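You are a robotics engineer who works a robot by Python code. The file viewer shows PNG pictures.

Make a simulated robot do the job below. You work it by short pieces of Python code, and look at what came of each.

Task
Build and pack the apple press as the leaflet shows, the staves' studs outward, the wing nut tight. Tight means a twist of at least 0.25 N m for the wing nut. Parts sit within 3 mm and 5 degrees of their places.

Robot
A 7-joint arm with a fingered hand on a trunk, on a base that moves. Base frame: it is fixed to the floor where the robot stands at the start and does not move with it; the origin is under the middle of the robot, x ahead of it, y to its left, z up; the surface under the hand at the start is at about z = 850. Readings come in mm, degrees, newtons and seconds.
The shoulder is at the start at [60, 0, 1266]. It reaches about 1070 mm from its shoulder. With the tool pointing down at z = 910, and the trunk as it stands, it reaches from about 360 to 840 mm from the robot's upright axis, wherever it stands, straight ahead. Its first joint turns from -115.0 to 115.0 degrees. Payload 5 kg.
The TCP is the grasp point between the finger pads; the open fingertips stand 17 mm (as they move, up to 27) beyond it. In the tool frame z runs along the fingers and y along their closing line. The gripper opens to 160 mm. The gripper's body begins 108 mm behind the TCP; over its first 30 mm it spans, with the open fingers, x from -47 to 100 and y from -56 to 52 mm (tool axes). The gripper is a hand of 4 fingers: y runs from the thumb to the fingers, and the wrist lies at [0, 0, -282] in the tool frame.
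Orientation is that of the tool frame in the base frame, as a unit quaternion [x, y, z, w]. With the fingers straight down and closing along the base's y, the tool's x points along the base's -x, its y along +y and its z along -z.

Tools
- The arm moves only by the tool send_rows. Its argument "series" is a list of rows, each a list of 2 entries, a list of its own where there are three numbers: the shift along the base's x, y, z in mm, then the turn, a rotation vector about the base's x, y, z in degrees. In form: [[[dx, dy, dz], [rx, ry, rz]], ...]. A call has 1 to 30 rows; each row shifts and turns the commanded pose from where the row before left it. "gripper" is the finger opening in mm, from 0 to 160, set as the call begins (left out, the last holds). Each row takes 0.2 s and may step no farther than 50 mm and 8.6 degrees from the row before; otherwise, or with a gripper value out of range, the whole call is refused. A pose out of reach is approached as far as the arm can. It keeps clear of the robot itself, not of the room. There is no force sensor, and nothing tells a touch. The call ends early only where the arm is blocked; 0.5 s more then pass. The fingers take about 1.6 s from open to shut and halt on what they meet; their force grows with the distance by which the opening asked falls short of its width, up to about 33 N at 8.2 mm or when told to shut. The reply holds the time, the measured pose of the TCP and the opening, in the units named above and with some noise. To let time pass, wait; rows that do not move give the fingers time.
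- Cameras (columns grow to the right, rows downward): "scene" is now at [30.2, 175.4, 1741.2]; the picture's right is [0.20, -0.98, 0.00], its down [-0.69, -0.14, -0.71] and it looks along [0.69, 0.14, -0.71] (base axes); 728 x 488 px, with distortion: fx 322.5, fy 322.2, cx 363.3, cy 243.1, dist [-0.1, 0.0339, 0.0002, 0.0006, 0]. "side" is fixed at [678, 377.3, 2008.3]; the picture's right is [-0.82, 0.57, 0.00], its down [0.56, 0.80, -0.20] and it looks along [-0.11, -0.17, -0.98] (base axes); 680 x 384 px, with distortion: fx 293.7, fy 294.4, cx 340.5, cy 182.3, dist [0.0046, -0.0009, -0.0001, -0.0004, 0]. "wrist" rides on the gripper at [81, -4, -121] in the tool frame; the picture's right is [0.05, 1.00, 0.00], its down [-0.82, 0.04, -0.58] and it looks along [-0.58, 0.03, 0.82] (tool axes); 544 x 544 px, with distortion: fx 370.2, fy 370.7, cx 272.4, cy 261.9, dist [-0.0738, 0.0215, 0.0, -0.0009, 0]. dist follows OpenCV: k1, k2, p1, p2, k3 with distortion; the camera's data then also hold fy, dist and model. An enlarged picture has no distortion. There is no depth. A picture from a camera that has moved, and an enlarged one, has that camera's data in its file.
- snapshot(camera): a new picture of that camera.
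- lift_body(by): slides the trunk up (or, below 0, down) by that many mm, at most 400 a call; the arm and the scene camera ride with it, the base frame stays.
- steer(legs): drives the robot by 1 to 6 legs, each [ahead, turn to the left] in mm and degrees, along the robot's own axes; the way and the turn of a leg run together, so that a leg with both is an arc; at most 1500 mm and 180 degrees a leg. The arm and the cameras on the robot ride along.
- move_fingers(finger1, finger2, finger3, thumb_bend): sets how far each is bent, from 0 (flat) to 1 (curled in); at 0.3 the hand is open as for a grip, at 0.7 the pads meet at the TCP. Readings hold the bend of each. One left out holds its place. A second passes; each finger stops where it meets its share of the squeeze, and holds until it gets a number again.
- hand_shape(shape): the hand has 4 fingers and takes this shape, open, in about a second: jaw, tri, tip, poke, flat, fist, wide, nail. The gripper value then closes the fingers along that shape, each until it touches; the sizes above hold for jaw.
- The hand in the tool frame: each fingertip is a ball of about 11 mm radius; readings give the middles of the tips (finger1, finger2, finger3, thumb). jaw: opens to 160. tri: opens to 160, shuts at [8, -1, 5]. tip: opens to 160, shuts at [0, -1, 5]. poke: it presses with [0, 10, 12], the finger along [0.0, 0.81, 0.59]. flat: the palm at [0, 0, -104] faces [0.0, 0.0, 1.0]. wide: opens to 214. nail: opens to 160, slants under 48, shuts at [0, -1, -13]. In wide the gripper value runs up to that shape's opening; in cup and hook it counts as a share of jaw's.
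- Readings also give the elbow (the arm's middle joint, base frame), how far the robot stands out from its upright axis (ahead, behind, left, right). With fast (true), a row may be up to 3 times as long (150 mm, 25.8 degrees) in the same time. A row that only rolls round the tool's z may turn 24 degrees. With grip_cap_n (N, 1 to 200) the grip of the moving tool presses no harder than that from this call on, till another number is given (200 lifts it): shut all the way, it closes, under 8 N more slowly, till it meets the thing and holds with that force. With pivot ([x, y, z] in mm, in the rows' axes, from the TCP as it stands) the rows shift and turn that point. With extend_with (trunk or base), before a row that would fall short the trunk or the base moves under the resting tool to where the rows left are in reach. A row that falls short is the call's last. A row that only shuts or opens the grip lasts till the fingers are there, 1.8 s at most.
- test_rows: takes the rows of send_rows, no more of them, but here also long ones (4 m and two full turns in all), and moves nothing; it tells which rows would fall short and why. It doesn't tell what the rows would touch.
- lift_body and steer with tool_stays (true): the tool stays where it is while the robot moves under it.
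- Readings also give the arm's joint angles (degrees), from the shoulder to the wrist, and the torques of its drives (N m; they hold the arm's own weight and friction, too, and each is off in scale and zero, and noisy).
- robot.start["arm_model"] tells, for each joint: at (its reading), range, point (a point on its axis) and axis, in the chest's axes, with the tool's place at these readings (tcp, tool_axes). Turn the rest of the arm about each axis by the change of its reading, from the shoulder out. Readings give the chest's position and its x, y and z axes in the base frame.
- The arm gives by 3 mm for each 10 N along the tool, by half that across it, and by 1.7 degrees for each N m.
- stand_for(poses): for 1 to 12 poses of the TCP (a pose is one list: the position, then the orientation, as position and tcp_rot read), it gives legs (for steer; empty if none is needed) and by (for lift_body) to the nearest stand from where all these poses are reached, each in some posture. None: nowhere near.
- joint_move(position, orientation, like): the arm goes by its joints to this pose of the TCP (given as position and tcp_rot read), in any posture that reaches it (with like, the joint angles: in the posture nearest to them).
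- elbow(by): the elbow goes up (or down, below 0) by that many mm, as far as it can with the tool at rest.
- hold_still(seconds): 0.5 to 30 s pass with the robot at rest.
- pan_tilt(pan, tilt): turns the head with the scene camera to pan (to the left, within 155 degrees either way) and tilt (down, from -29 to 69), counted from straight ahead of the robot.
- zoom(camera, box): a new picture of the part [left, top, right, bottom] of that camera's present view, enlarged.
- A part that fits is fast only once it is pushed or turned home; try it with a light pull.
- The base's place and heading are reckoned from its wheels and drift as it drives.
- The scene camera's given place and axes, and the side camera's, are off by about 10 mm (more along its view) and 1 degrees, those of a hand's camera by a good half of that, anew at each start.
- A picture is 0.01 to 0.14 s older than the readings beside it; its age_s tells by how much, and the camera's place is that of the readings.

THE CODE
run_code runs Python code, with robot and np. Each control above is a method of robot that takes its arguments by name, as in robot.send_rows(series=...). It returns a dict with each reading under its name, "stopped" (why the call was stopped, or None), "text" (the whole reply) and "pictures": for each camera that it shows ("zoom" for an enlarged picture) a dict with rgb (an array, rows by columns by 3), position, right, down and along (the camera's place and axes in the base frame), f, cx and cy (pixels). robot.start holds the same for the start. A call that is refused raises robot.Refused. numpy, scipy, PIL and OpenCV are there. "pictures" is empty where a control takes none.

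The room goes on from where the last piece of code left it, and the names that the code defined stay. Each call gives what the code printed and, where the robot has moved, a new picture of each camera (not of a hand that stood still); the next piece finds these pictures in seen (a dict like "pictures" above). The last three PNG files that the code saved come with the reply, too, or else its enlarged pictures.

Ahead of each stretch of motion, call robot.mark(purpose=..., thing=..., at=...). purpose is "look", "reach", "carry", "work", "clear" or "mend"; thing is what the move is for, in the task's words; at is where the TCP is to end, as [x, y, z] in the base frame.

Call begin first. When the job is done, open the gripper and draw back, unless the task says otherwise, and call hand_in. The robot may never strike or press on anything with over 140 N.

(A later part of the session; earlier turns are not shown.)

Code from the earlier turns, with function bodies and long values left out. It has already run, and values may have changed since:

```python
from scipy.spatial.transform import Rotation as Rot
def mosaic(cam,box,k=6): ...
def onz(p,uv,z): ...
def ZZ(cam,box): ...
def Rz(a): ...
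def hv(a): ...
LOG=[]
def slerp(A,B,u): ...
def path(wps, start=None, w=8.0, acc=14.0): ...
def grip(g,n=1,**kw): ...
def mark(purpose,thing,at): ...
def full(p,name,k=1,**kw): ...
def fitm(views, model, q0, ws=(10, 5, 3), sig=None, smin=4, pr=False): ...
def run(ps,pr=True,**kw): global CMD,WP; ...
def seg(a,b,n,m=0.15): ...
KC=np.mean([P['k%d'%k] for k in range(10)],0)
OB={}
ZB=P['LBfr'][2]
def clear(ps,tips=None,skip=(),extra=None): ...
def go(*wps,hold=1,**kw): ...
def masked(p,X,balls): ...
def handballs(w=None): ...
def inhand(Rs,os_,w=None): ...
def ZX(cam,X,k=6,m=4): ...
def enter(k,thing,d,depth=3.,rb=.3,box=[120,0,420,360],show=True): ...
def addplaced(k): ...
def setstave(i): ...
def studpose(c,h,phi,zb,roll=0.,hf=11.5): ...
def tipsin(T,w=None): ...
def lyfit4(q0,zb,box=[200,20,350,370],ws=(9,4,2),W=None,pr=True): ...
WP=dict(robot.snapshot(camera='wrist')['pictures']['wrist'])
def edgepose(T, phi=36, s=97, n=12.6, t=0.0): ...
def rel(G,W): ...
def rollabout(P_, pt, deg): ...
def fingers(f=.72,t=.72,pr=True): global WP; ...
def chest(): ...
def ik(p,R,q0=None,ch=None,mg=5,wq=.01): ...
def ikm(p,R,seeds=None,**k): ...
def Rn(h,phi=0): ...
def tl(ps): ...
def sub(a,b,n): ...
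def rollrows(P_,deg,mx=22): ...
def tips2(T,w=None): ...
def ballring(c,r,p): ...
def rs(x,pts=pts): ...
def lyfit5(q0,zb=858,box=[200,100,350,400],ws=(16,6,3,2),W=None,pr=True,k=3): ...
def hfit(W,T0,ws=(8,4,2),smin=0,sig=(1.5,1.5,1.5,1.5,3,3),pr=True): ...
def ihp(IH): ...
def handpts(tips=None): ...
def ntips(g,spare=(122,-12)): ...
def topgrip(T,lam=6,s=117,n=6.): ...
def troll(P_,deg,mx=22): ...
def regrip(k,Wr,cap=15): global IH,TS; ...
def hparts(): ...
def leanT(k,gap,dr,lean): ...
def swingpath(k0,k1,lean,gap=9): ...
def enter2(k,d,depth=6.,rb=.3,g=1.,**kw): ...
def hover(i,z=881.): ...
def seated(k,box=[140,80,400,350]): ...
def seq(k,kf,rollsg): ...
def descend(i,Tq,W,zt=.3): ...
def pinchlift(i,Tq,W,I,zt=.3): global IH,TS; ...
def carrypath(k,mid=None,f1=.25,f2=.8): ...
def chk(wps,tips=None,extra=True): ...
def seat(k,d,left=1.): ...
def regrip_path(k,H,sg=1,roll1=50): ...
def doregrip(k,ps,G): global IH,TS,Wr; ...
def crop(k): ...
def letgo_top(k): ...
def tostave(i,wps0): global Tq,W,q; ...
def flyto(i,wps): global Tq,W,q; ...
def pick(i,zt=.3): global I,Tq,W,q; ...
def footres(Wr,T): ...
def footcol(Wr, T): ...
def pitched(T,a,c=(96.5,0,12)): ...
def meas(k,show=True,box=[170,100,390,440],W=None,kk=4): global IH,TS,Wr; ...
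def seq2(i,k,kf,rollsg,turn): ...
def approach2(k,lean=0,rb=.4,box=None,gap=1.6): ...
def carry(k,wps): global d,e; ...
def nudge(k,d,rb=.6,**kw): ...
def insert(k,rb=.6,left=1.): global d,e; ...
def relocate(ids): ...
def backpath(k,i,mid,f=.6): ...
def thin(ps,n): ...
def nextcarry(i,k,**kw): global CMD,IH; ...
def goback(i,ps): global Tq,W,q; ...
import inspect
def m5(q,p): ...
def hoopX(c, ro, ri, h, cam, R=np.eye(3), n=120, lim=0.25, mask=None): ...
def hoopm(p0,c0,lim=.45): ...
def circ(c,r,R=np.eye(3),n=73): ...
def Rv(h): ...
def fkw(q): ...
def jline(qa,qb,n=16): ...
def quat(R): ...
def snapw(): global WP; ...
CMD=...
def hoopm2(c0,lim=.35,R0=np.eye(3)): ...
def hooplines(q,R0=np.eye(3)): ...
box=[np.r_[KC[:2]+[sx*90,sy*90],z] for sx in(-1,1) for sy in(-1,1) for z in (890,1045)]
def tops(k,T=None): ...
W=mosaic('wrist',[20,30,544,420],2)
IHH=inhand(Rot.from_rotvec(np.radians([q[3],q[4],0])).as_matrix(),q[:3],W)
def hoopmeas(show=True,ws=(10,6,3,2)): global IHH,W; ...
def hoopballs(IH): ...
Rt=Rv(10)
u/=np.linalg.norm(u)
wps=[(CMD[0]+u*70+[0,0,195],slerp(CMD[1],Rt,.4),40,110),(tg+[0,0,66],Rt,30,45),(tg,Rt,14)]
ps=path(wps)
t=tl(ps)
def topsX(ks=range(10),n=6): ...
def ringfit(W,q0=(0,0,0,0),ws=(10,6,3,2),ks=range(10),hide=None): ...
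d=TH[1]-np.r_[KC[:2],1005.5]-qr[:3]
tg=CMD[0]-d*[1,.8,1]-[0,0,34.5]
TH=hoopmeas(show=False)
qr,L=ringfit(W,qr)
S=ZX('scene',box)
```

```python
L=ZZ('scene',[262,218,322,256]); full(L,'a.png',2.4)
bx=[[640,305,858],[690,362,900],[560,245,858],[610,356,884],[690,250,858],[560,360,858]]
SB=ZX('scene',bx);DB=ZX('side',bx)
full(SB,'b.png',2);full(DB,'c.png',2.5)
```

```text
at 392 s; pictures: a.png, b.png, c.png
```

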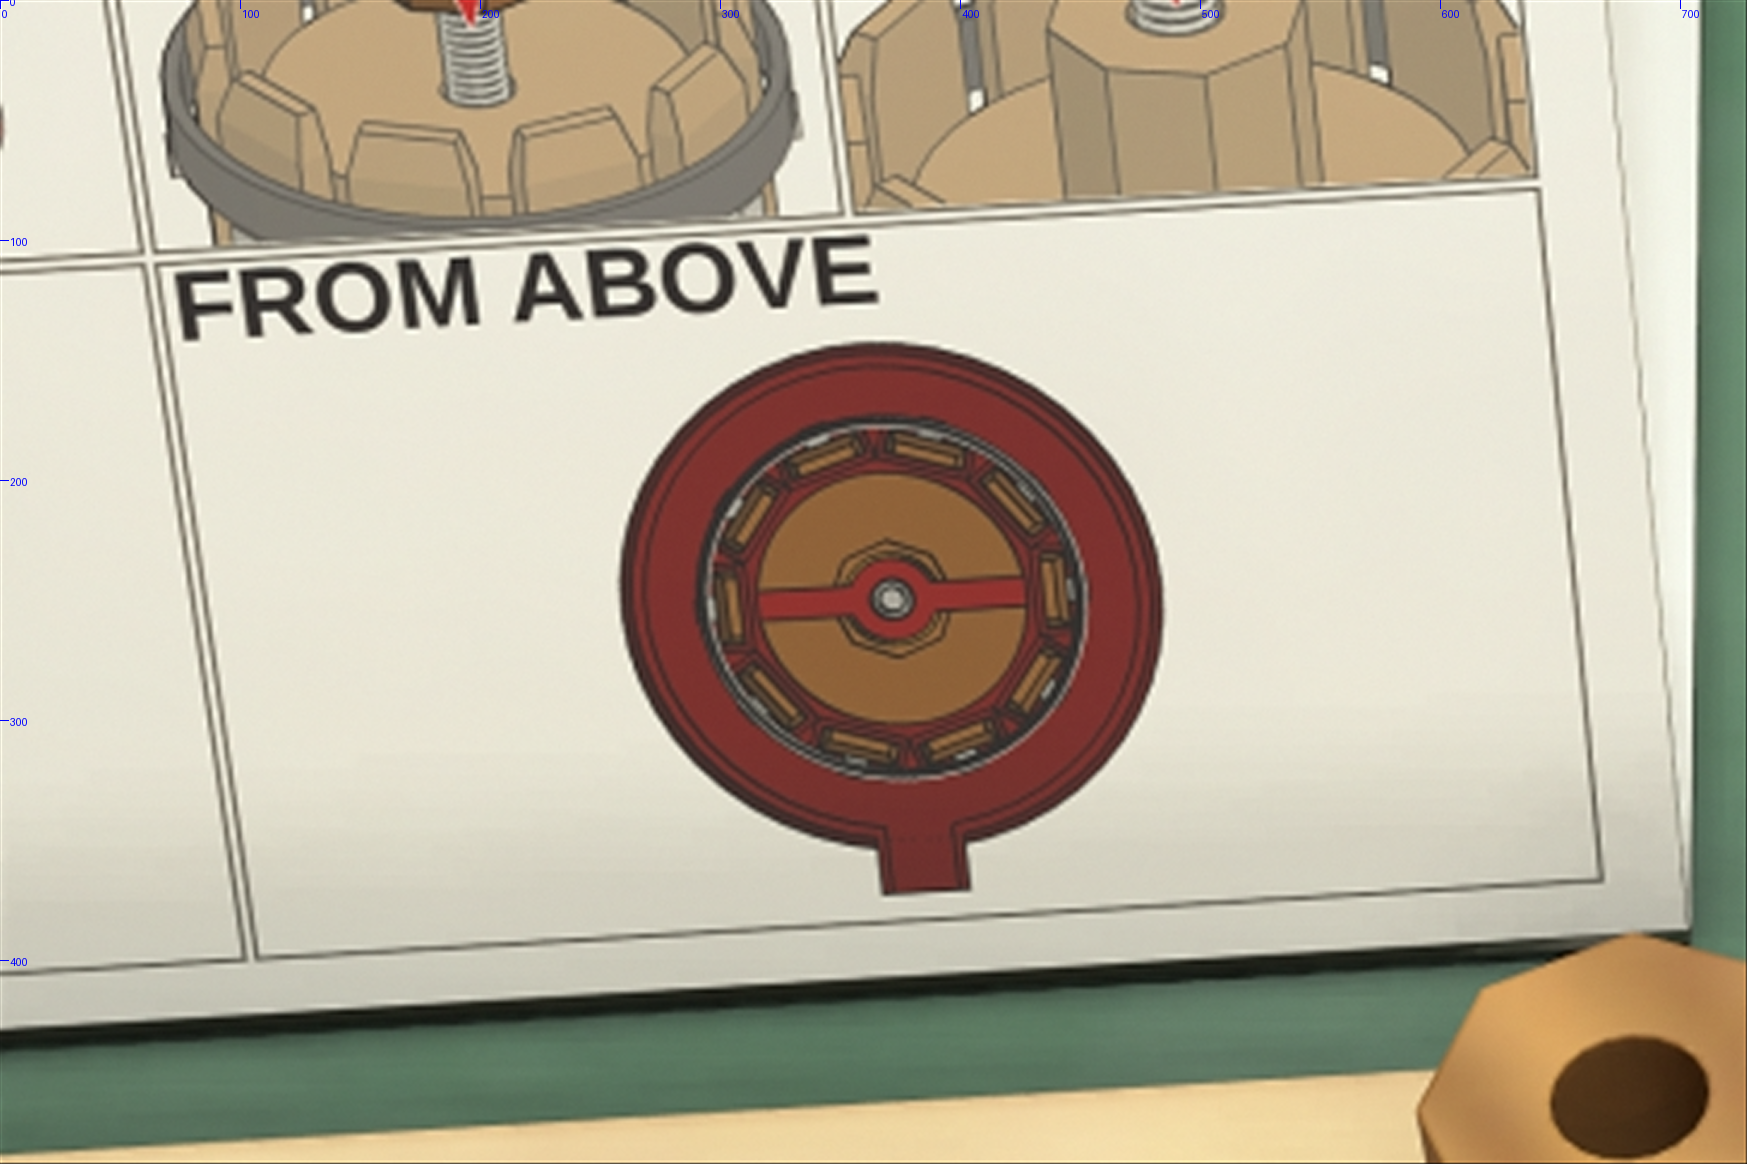

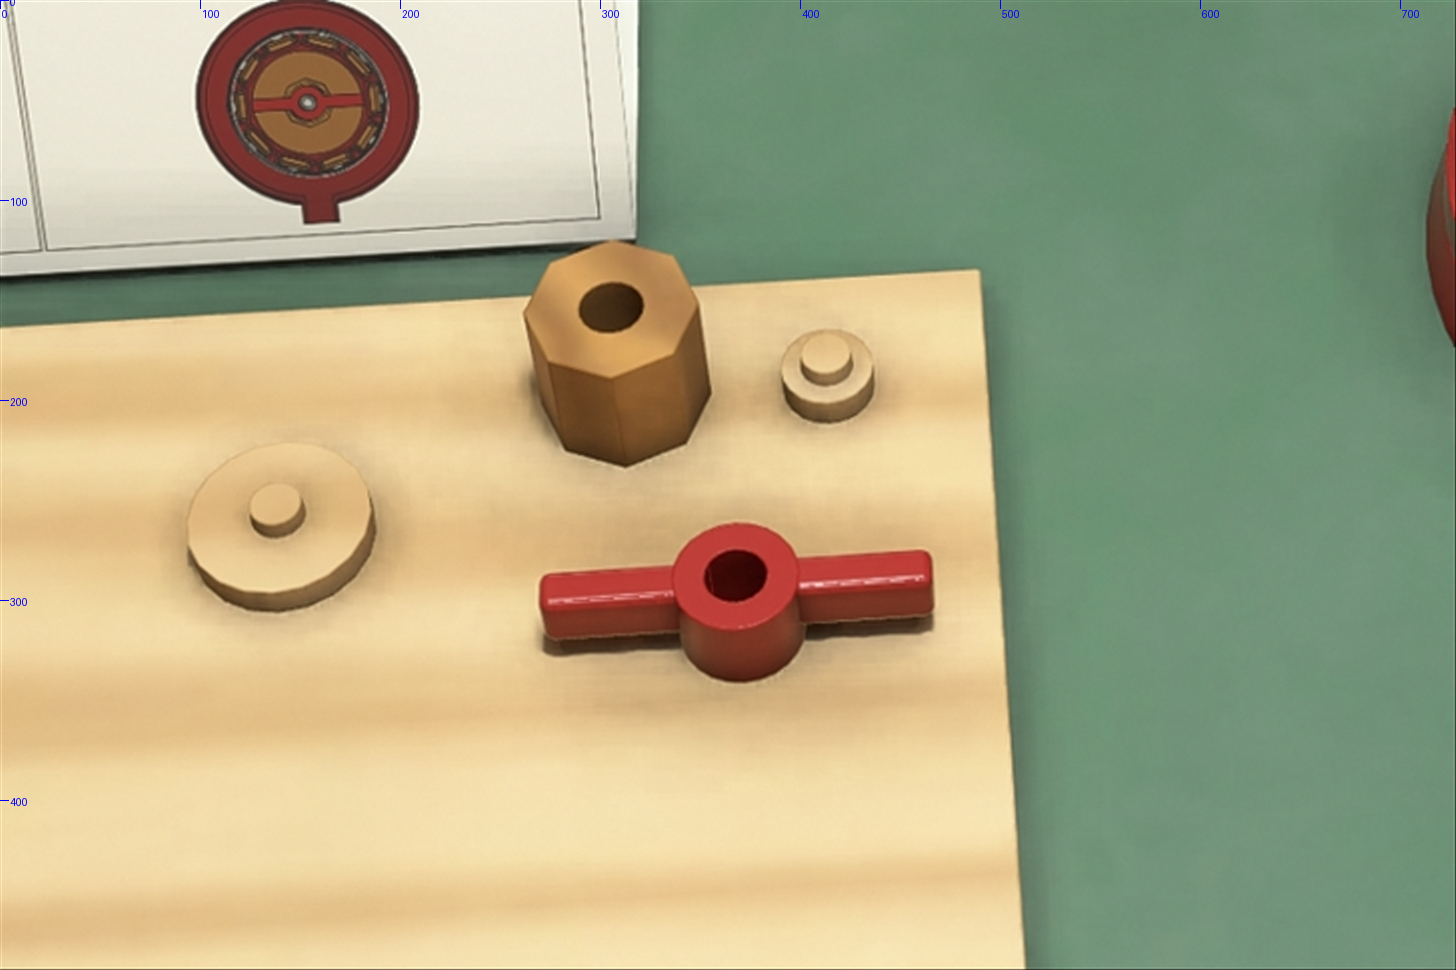

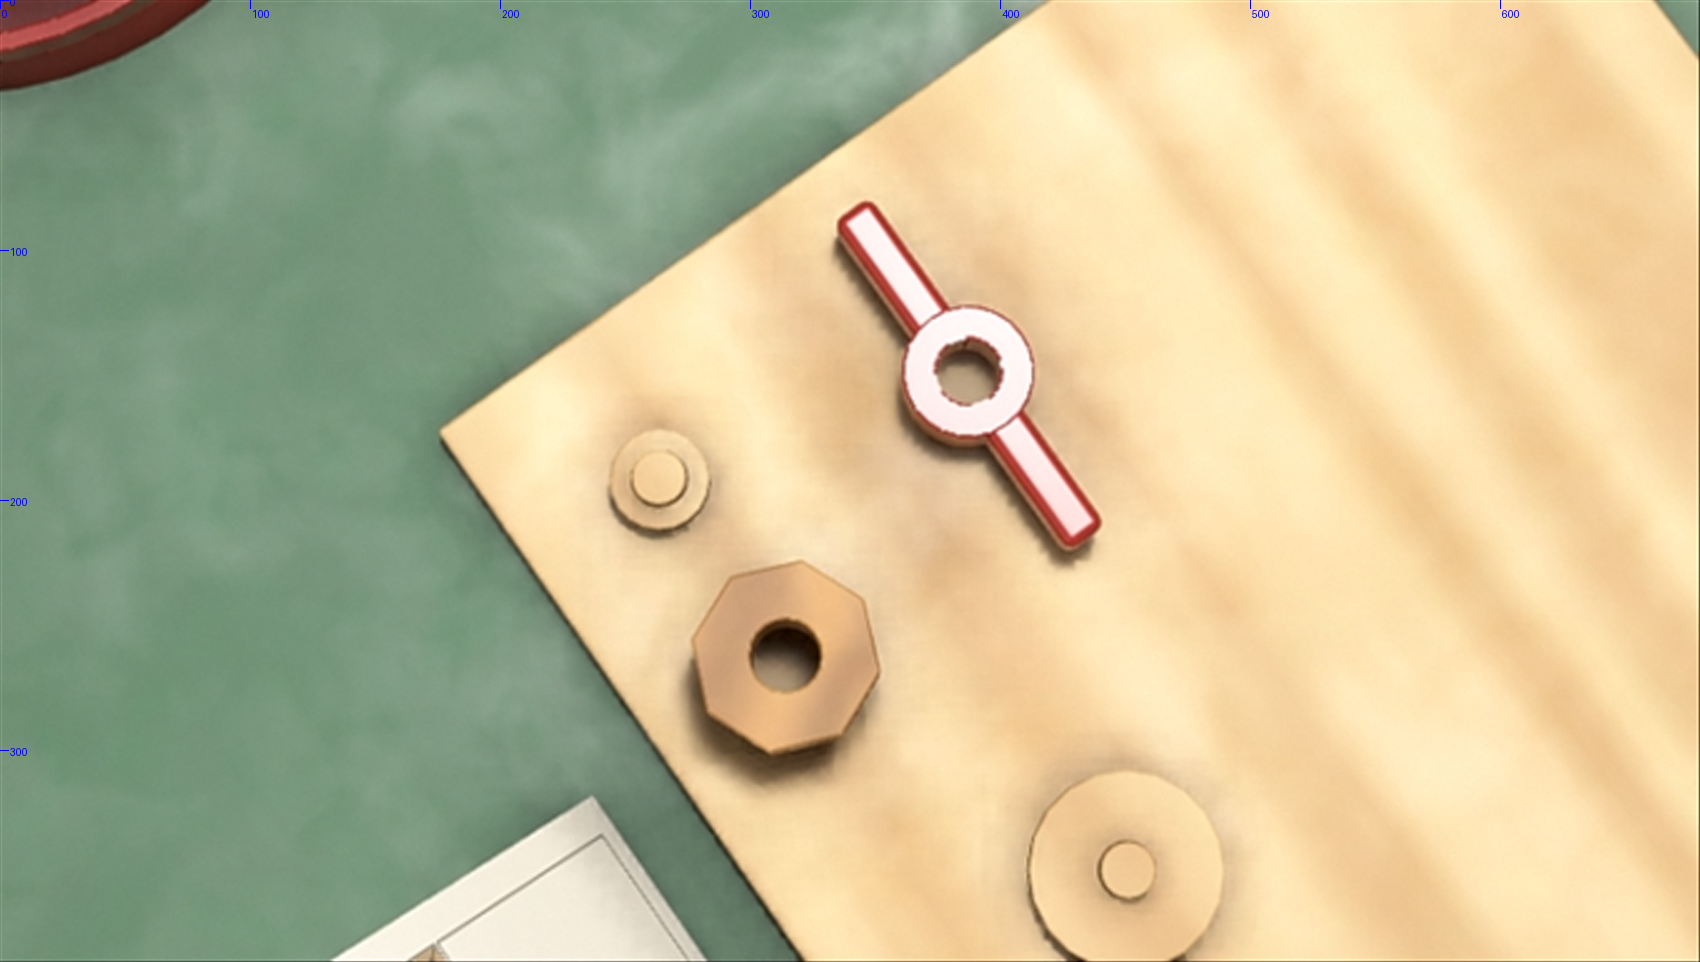

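```python
def octv(R_,z): return np.array([[R_*np.cos(a),R_*np.sin(a),z] for a in np.radians(np.arange(9)*45)])
def blockXT(Rb,h,rh,camloc,bottom=True):
    X=[];T=[];V=octv(Rb,0)
    for i in range(8):
        x,t=seg(V[i]+[0,0,h],V[i+1]+[0,0,h],6,.2);X.append(x);T.append(t)
    return X,T,V
def blockm(c0,y0,R0=np.eye(3),free=True):
    out={}
    def pts(Rb,h,rh,vis):
        V=octv(Rb,0);X=[];T=[]
        for i in range(8):
            x,t=seg(V[i]+[0,0,h],V[i+1]+[0,0,h],6,.2);X.append(x);T.append(t)
            if vis[i]>.3: x,t=seg(V[i],V[i+1],6,.2);X.append(x);T.append(t)
            if (vis[i]>0)!=(vis[i-1]>0) and max(vis[i],vis[i-1])>.15: x,t=seg(V[i],V[i]+[0,0,h],8,.15);X.append(x);T.append(t)
        a=np.linspace(0,2*np.pi,30,endpoint=False);X.append(np.c_[rh*np.cos(a),rh*np.sin(a),0*a+h]);T.append(np.c_[-np.sin(a),np.cos(a),0*a])
        return np.concatenate(X),np.concatenate(T)
    def m(q,p):  # x,y,z,tx,ty,yaw,R,h,rh
        if id(p) not in out:
            v=(np.array(p['position'])-c0)@(R0@Rz(y0));vis=[]
            for i in range(8): n=hv(45*i+22.5);w=v-n*22;vis.append(w@n/np.linalg.norm(w))
            X,T=pts(BR,BH,BRH,vis);ok=masked(p,X@(R0@Rz(y0)).T+c0,handballs(p)) if p['cam']=='wrist' else np.ones(len(X),bool);out[id(p)]=(vis,ok)
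        vis,ok=out[id(p)];X,T=pts(*q[6:9],vis);R=Rot.from_rotvec(np.radians([q[3],q[4],0])).as_matrix()@R0@Rz(q[5]);return X[ok]@R.T+q[:3],T[ok]@R.T
    return m
def blocklines(q,R0=np.eye(3)):
    R=Rot.from_rotvec(np.radians([q[3],q[4],0])).as_matrix()@R0@Rz(q[5]);return [octv(q[6],0)@R.T+q[:3],octv(q[6],q[7])@R.T+q[:3],circ(q[:3]+R@[0,0,q[7]],q[8],R)]
BR,BH,BRH=24,42,9
c0=np.array([664.8,333.8,ZB])
for i,p in enumerate([SB,DB]):
    q=fitm([p],blockm(c0,0),np.r_[c0,0,0,0,24,42,9],(6,3,2),sig=np.array([5,5,.01,.01,.01,10,2,2 if i==0 else .01,2]),pr=True)
    full(p,'ab'[i]+'.png',2,lines=blocklines(q))
zt=ZB+26
for p,pp in [(SB,[(271,289),(465,277),(369,288)]),(DB,[(341,85),(434,213),(387.5,148.5)])]: print([onz(p,uv,zt).round(1) for uv in pp])
```

```text
fit [665.21 334.18 857.74   0.    -0.     0.31  24.01  41.81   8.82] n 104 med 0.07 inl 0.99
  fit [664.65 333.45 857.74  -0.     0.     0.35  24.19  42.     9.04] n 87 med 0.17 inl 0.97
[array([588. , 352.4, 883.7]), array([588.4, 250. , 883.7]), array([585. , 300.8, 883.7])]
[array([585.4, 250.3, 883.7]), array([584.3, 351.6, 883.7]), array([584.7, 301.1, 883.7])]
at 392 s; pictures: a.png, b.png
```

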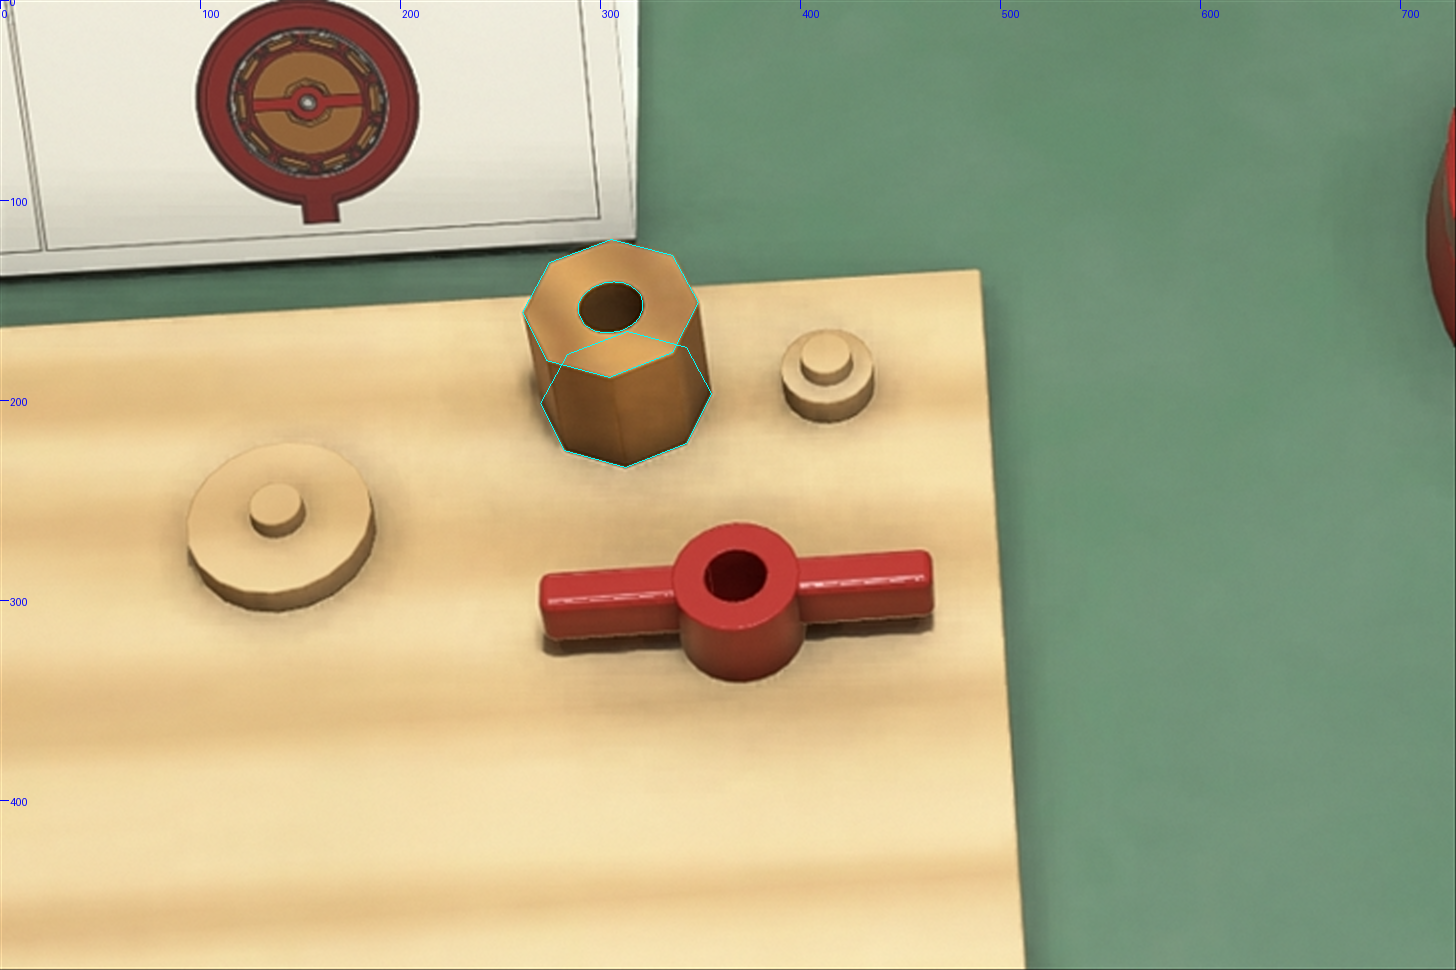

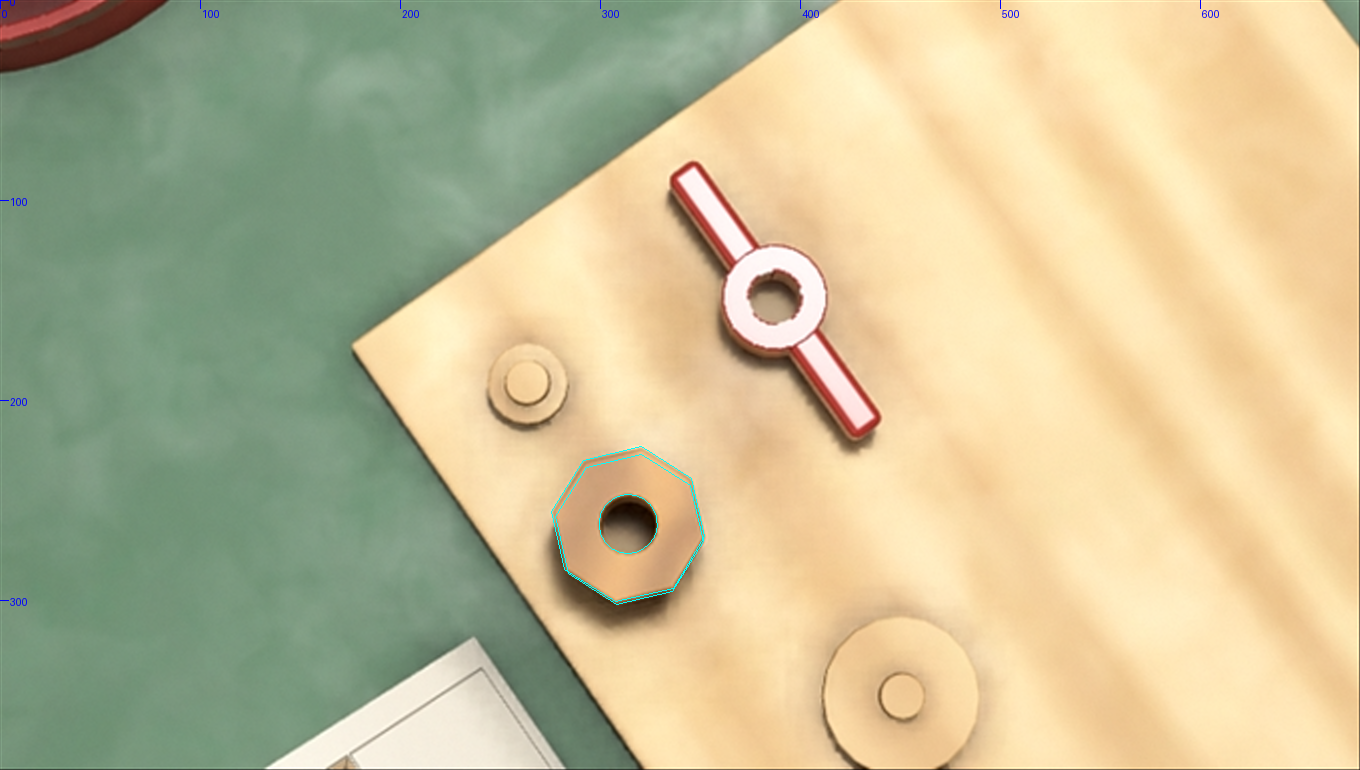

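```python
rows={}
for s in LOG:
    t=np.array(s['fingertips']);key=(s['shape'],int(round((t[1,1]-t[3,1])/3)*3))
    rows[key]=(s['finger_gap'],t[1,1:].tolist(),t[3,1:].tolist(),t[0,1:].tolist(),s['time'])
for k in sorted(rows): print(k,rows[k])
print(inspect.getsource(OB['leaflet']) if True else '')
```

```text
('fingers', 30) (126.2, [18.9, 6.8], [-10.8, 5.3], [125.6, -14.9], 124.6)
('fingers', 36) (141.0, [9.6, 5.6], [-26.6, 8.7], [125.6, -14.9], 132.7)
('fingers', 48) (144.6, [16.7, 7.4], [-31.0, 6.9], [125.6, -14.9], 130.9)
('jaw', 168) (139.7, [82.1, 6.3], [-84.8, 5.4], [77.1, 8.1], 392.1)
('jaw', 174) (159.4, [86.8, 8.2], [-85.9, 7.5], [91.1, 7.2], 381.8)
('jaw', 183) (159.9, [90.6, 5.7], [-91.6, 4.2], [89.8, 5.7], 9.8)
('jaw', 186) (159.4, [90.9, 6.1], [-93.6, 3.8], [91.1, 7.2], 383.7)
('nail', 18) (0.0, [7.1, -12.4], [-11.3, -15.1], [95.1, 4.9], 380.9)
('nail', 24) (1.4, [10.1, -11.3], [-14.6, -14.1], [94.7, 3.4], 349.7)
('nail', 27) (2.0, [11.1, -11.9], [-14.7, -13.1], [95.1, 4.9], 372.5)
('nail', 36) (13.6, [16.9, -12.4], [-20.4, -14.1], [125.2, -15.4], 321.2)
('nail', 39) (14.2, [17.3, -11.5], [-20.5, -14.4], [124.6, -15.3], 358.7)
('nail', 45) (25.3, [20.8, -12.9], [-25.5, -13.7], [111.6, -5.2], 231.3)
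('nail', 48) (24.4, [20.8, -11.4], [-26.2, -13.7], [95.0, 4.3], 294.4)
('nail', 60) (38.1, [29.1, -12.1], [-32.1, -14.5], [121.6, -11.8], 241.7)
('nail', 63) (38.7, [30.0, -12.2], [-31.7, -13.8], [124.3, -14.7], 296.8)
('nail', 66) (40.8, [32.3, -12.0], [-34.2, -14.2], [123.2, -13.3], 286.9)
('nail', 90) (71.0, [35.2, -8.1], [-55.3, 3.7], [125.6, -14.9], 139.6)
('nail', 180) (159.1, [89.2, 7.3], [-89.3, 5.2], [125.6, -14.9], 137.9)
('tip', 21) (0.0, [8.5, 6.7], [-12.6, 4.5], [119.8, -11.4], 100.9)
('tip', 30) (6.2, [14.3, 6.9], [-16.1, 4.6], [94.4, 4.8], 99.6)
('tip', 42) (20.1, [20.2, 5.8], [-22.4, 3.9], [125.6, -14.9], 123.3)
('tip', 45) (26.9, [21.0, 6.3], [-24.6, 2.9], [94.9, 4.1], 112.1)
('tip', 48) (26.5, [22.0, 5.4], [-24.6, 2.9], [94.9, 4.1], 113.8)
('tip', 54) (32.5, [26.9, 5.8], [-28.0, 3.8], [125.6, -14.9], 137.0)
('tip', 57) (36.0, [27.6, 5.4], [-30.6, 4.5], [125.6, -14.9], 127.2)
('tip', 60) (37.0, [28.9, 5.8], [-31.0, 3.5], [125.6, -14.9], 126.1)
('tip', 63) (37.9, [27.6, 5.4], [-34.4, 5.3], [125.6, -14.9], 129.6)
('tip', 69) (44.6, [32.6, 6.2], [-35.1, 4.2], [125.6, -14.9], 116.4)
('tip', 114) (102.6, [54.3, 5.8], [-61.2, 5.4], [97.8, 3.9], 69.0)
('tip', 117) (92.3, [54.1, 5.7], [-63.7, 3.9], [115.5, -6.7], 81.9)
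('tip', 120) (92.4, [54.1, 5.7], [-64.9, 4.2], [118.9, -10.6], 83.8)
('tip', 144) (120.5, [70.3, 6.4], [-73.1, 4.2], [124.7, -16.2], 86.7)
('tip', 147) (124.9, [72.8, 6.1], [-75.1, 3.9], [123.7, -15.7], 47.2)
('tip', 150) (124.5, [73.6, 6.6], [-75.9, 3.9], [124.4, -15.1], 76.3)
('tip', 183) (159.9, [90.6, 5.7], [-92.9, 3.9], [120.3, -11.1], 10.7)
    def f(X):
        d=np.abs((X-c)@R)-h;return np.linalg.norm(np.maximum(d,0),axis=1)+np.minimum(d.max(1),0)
at 392 s; pictures: none, as the robot has not moved
```

```python
BC=np.array([664.9,333.8,ZB])
def jt(g): return [[30,g/2+11,6],[0,g/2+11,6],[-30,g/2+11,6],[0,-g/2-13,4]]
up=(CMD[0]+[0,0,42],CMD[1])
for h in(22.8,67.8):
    Rb=Rv(h);tg=BC+[0,0,39]
    wps=[(up[0]+[0,8,62],slerp(up[1],Rb,.1),32,35),(tg+[-8,-25,135],Rb,45,70),(tg+[0,0,35],Rb,25,10),(tg,Rb,12)]
    ps=path(wps,start=up);print(h);clear(ps[:6],jt(110));clear(ps[3:],jt(68))
print([p.round().tolist() for p,R in ps])
```

```text
22.8
clear 6 {'spindle': (20.7, 3, [0.0, 66.0, 6.0])}
clear 13 {'peg': (6.1, 12, [-30.0, 45.0, 6.0]), 'block': (9.6, 12, [0.0, 45.0, 6.0]), 'table': (21.6, 12, [30.0, 45.0, 6.0]), 'stands3': (22.7, 12, [0.0, -47.0, 4.0])}
67.8
clear 6 {'spindle': (18.6, 3, [-30.0, 66.0, 6.0])}
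clear 13 {'leaflet': (3.4, 12, [30.0, 61.0, -13.0]), 'nut': (7.7, 12, [0.0, -51.0, -1.0]), 'block': (10.5, 12, [0.0, -47.0, 4.0]), 'peg': (15.7, 12, [-30.0, 45.0, 6.0]), 'table': (21.6, 12, [30.0, 45.0, 6.0])}
[[700.0, -1.0, 1048.0], [700.0, 3.0, 1076.0], [696.0, 36.0, 1089.0], [689.0, 79.0, 1080.0], [683.0, 122.0, 1071.0], [677.0, 166.0, 1062.0], [671.0, 209.0, 1053.0], [665.0, 252.0, 1043.0], [661.0, 288.0, 1028.0], [660.0, 311.0, 1005.0], [661.0, 322.0, 980.0], [663.0, 328.0, 956.0], [665.0, 333.0, 933.0], [665.0, 334.0, 919.0], [665.0, 334.0, 907.0], [665.0, 334.0, 897.0]]
at 392 s; pictures: none, as the robot has not moved
```

```python
mark('carry','hoop',CMD[0]-[0.3,0.4,1.6]);run([(CMD[0]-[0.3,0.4,1.6],CMD[1])],pr=False)
up=(CMD[0]+[0,0,45],CMD[1])
mark('clear','hoop',up[0]);r=run([CMD,CMD,(CMD[0]+[0,0,.5],CMD[1])]+path([(up[0],None,20)]),gripper=160.)
qr,L=ringfit(WP if False else mosaic('wrist',[60,0,500,400],2),qr)
W=mosaic('wrist',[60,0,500,400],2);c0=np.r_[KC[:2],970]+qr[:3]
full(W,'a.png',1.5,lines=L+hooplines(np.r_[c0,0,0]))
```

```text
t 395.1 stop None pos [700.1, -3.6, 1036.0] rot [0.996, 0.088, 0.001, 0.0] gap 159.8 jaw 
 tips [[29.3, 89.9, 6.7], [0.5, 89.8, 6.0], [-30.2, 91.0, 5.8], [0.5, -93.0, 4.1]] bend [0.3, 0.3, 0.3, 0.3] 
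 q [51.9, 46.6, 27.4, 82.9, -41.6, 65.8, 64.8] tau [-1.32, -28.5, 3.97, -11.22, 0.1, -0.05, 0.0] trunk [22.9, 113.9, 1266.0]
 rows 7 hand [ 700.37   -2.1  1036.12] err [0.78 1.6  0.88] [-0.02 -0.14  0.03]
  fit [-0.37  0.69 -0.3  -0.19] n 132 med 0.42 inl 0.83
at 395 s; pictures: scene, wrist, side, a.png
```

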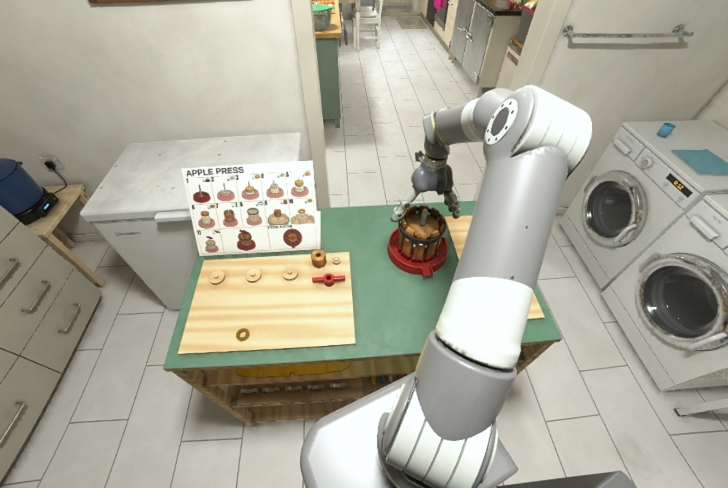

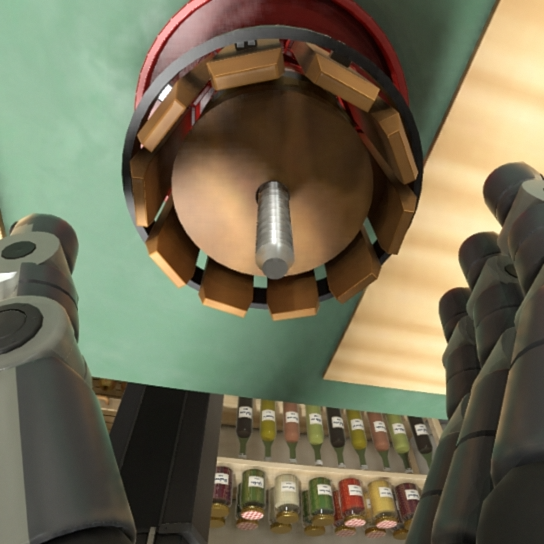

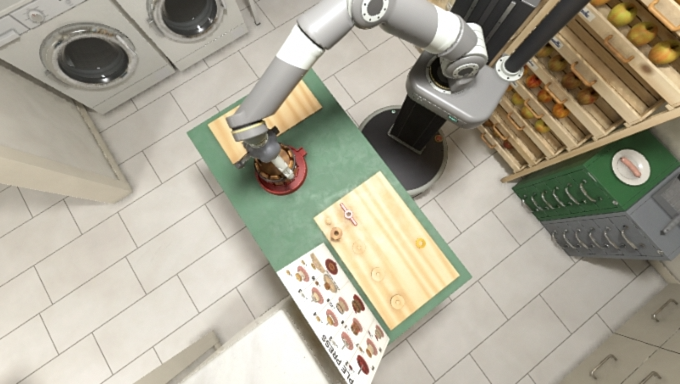

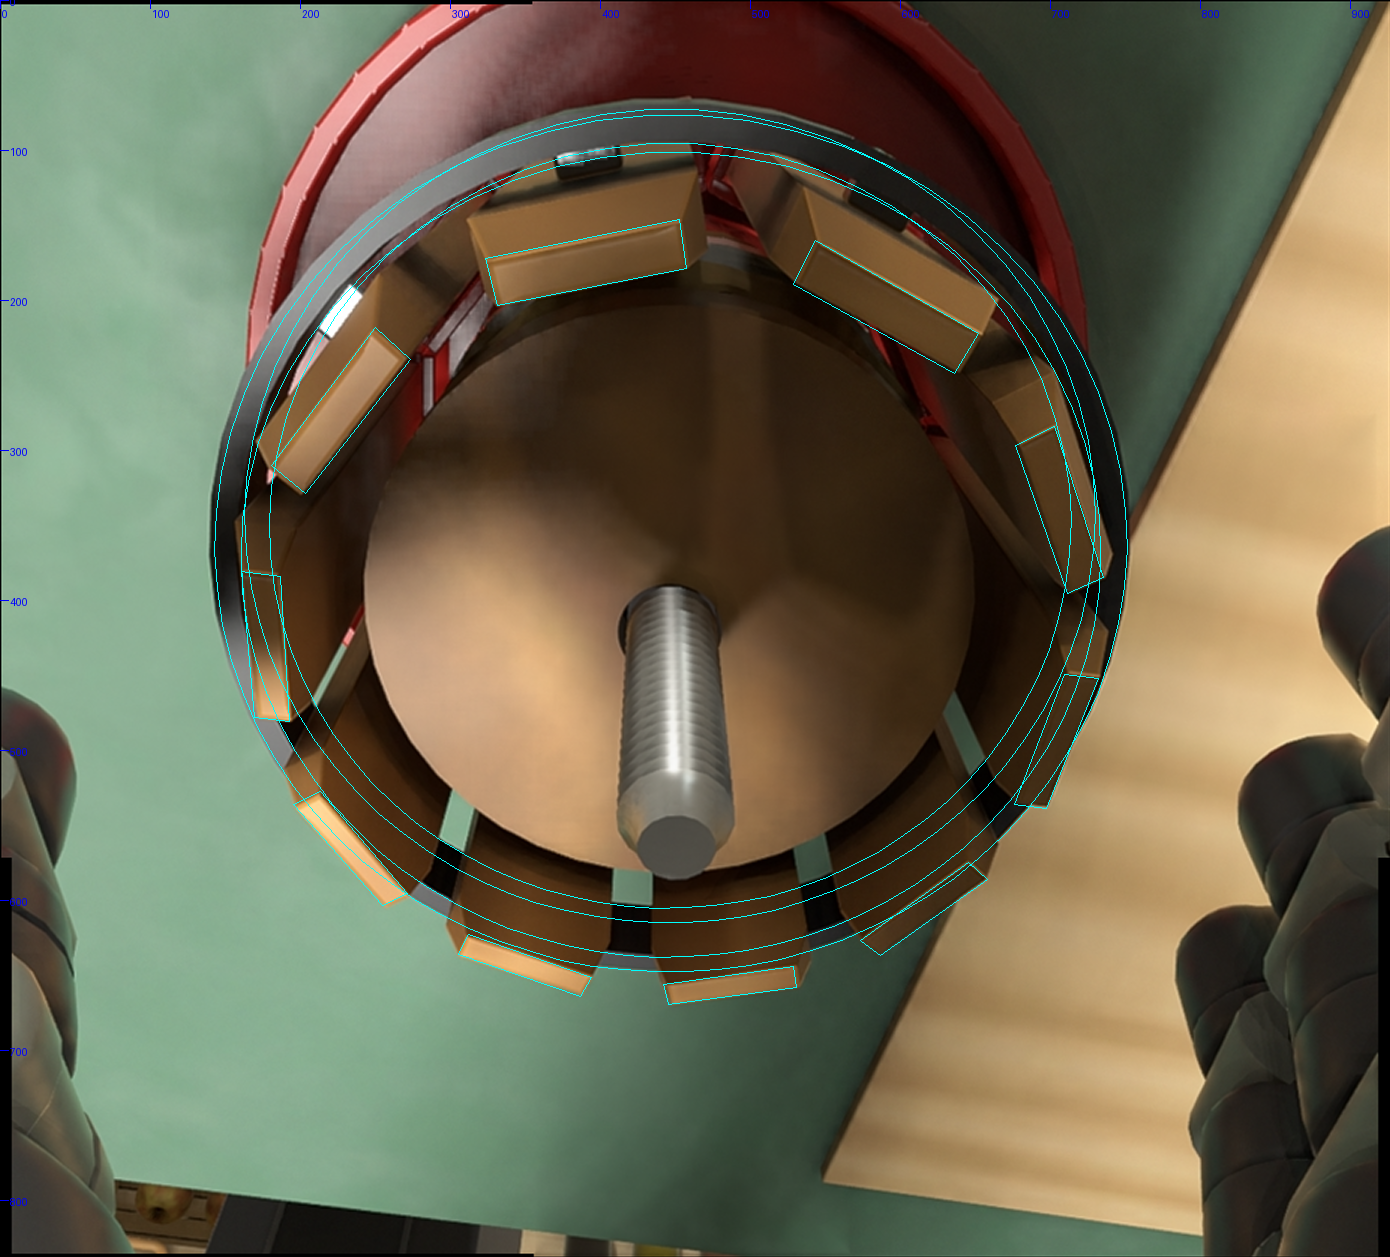

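```python
def hoopOB(X):
    r=np.linalg.norm(X[:,:2]-KC[:2],axis=1);d=np.c_[np.abs(r-72.6)-2.1,np.abs(X[:,2]-978)-8];return np.linalg.norm(np.maximum(d,0),axis=1)+np.minimum(d.max(1),0)
OB['hoop']=hoopOB
Rb=Rv(22.8);tg=BC+[0,0,39.5]
wps=[(CMD[0]+[0,5,68],slerp(CMD[1],Rb,.1),30,35),(tg+[-8,-25,135],Rb,45,70),(tg+[0,0,35],Rb,25,10),(tg,Rb,12)]
ps=path(wps);clear(ps[:6],jt(110));clear(ps[3:],jt(68))
mark('reach','block',tg);run(ps+[ps[-1]],gripper=68.)
W=mosaic('wrist',[120,110,440,380],3)
def blockfit(W,c0,y0=0,R0=np.eye(3),ws=(14,8,4,2),show=True):
    q=fitm([W],blockm(c0,y0,R0),np.r_[c0,0,0,y0,24,41.9,8.9],ws,sig=np.array([5,5,5,2,2,5,.01,.01,.3]),smin=2,pr=True)
    if show: full(W,'a.png',1.4,lines=blocklines(q,R0))
    return Rot.from_rotvec(np.radians([q[3],q[4],0])).as_matrix()@R0@Rz(q[5]),q[:3]
TB=blockfit(W,BC,.3);IHB=inhand(*TB,W);print(IHB[1],np.degrees(np.arctan2(IHB[0][1,0],IHB[0][0,0])))
```

```text
clear 6 {}
clear 14 {'peg': (6.6, 13, [-30.0, 45.0, 6.0]), 'block': (9.6, 13, [0.0, 45.0, 6.0]), 'table': (22.1, 13, [30.0, 45.0, 6.0]), 'stands3': (23.0, 13, [0.0, -47.0, 4.0])}
t 399.1 stop None pos [664.7, 332.5, 896.6] rot [0.98, 0.197, 0.002, -0.001] gap 67.3 jaw 
 tips [[30.2, 42.9, 5.7], [0.0, 43.4, 5.3], [-30.1, 44.9, 5.9], [0.1, -46.4, 4.4]] bend [0.53, 0.53, 0.53, 0.53] 
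 q [21.1, 57.8, 26.8, 86.8, -46.9, 50.5, 95.1] tau [-1.25, -29.75, 4.89, -9.13, 0.16, -0.27, 0.07] trunk [24.8, 113.8, 1265.6]
 rows 18 hand [663.59 332.19 896.33] err [-1.31 -1.61 -0.91] [ 0.11 -0.16 -0.22]
  fit [664.01 332.78 856.87   0.05  -0.23   0.21  24.    41.9    8.95] n 108 med 0.14 inl 0.97
[ 0.48 -0.35 39.46] 22.36786339097147
at 399 s; pictures: scene, wrist, side, a.png
```

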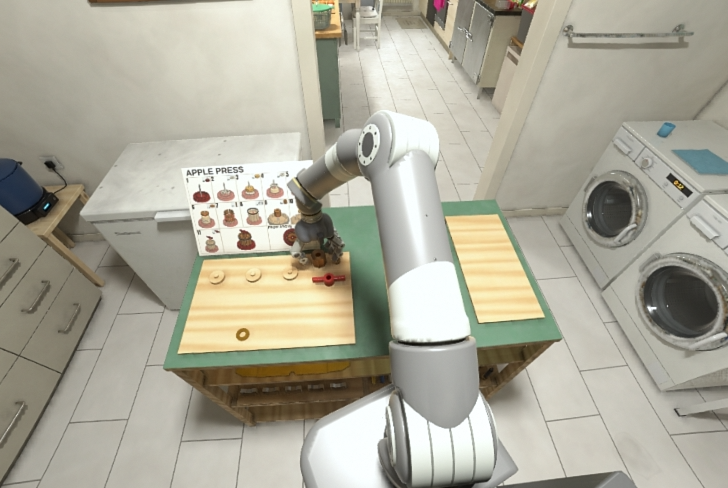

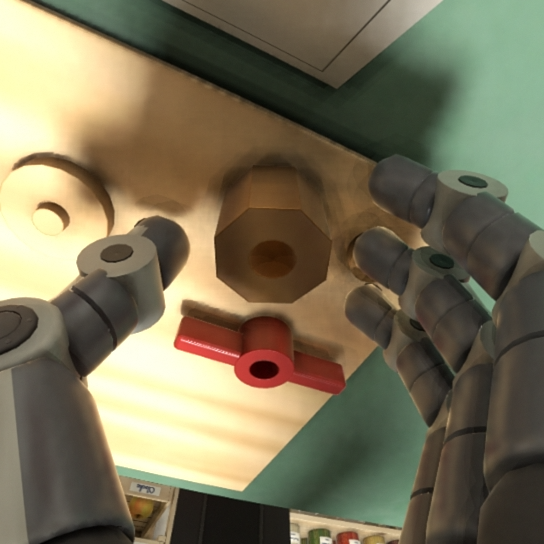

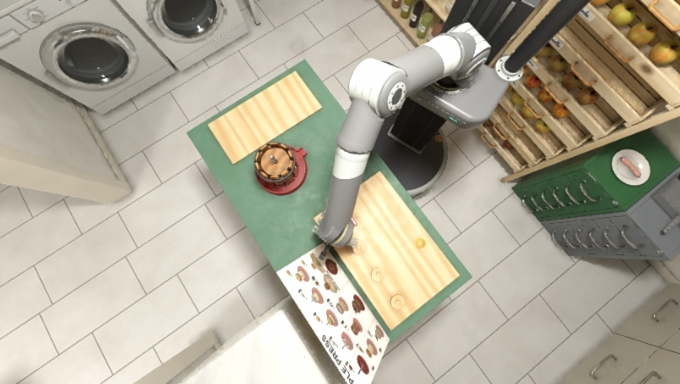

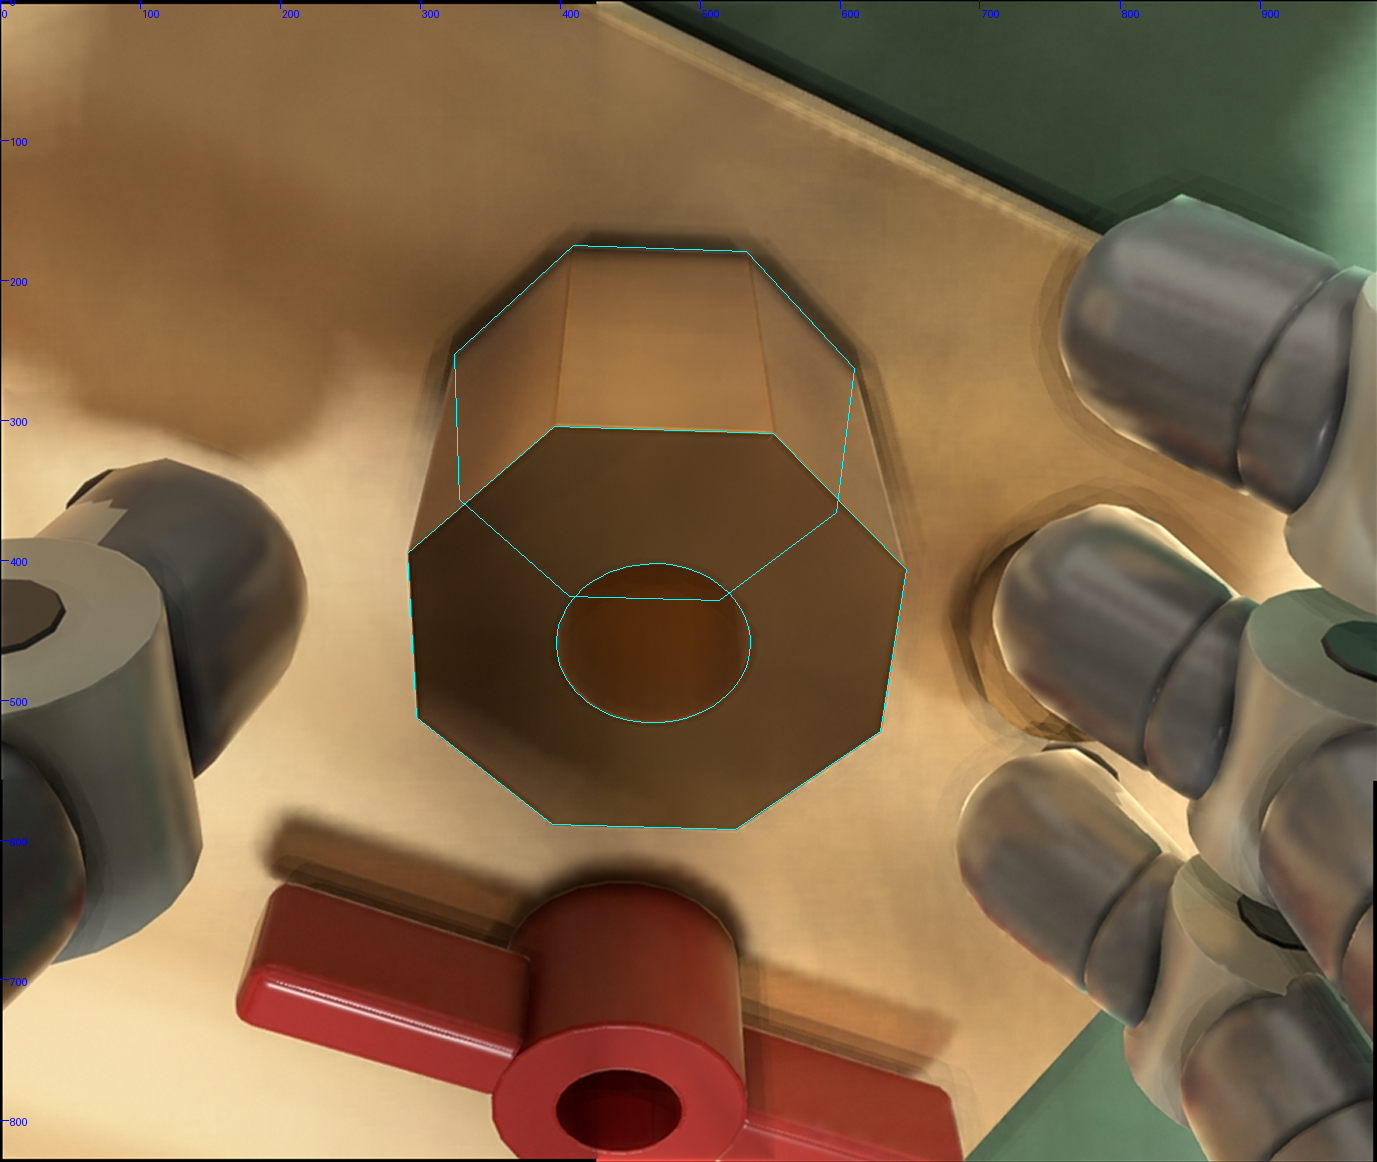

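```python
WN=mosaic('wrist',[160,290,360,410],5)
mark('reach','block',CMD[0]);grip(28,5,grip_cap_n=14)
W=mosaic('wrist',[120,110,440,380],3)
TB=blockfit(W,TB[1],.3,ws=(8,4,2));IHB=inhand(*TB,W);print(IHB[1],np.degrees(np.arctan2(IHB[0][1,0],IHB[0][0,0])),np.degrees(IHB[0][:2,2]))
full(WN,'b.png',1.6)
```

```text
t 401.0 stop None pos [664.5, 332.6, 897.1] rot [0.98, 0.197, 0.002, 0.0] gap 34.3 jaw 
 tips [[29.9, 21.6, 5.1], [0.0, 33.8, 6.7], [-29.9, 22.7, 5.3], [-0.2, -29.8, 4.4]] bend [0.65, 0.58, 0.65, 0.61] 
 q [21.1, 57.8, 26.8, 86.8, -46.9, 50.5, 95.1] tau [-0.39, -29.51, 4.42, -8.81, 0.07, -0.12, 0.03] trunk [24.7, 113.9, 1265.6]
 rows 5 hand [663.43 332.34 896.83] err [-1.47 -1.46 -0.41] [ 0.08 -0.18 -0.22]
  fit [664.04 332.67 858.13   0.38  -0.08   1.38  24.    41.9    8.56] n 38 med 0.15 inl 0.95
[ 0.55 -0.06 38.7 ] 21.19497756976495 [-0.02  0.32]
at 401 s; pictures: scene, wrist, side, a.png, b.png
```

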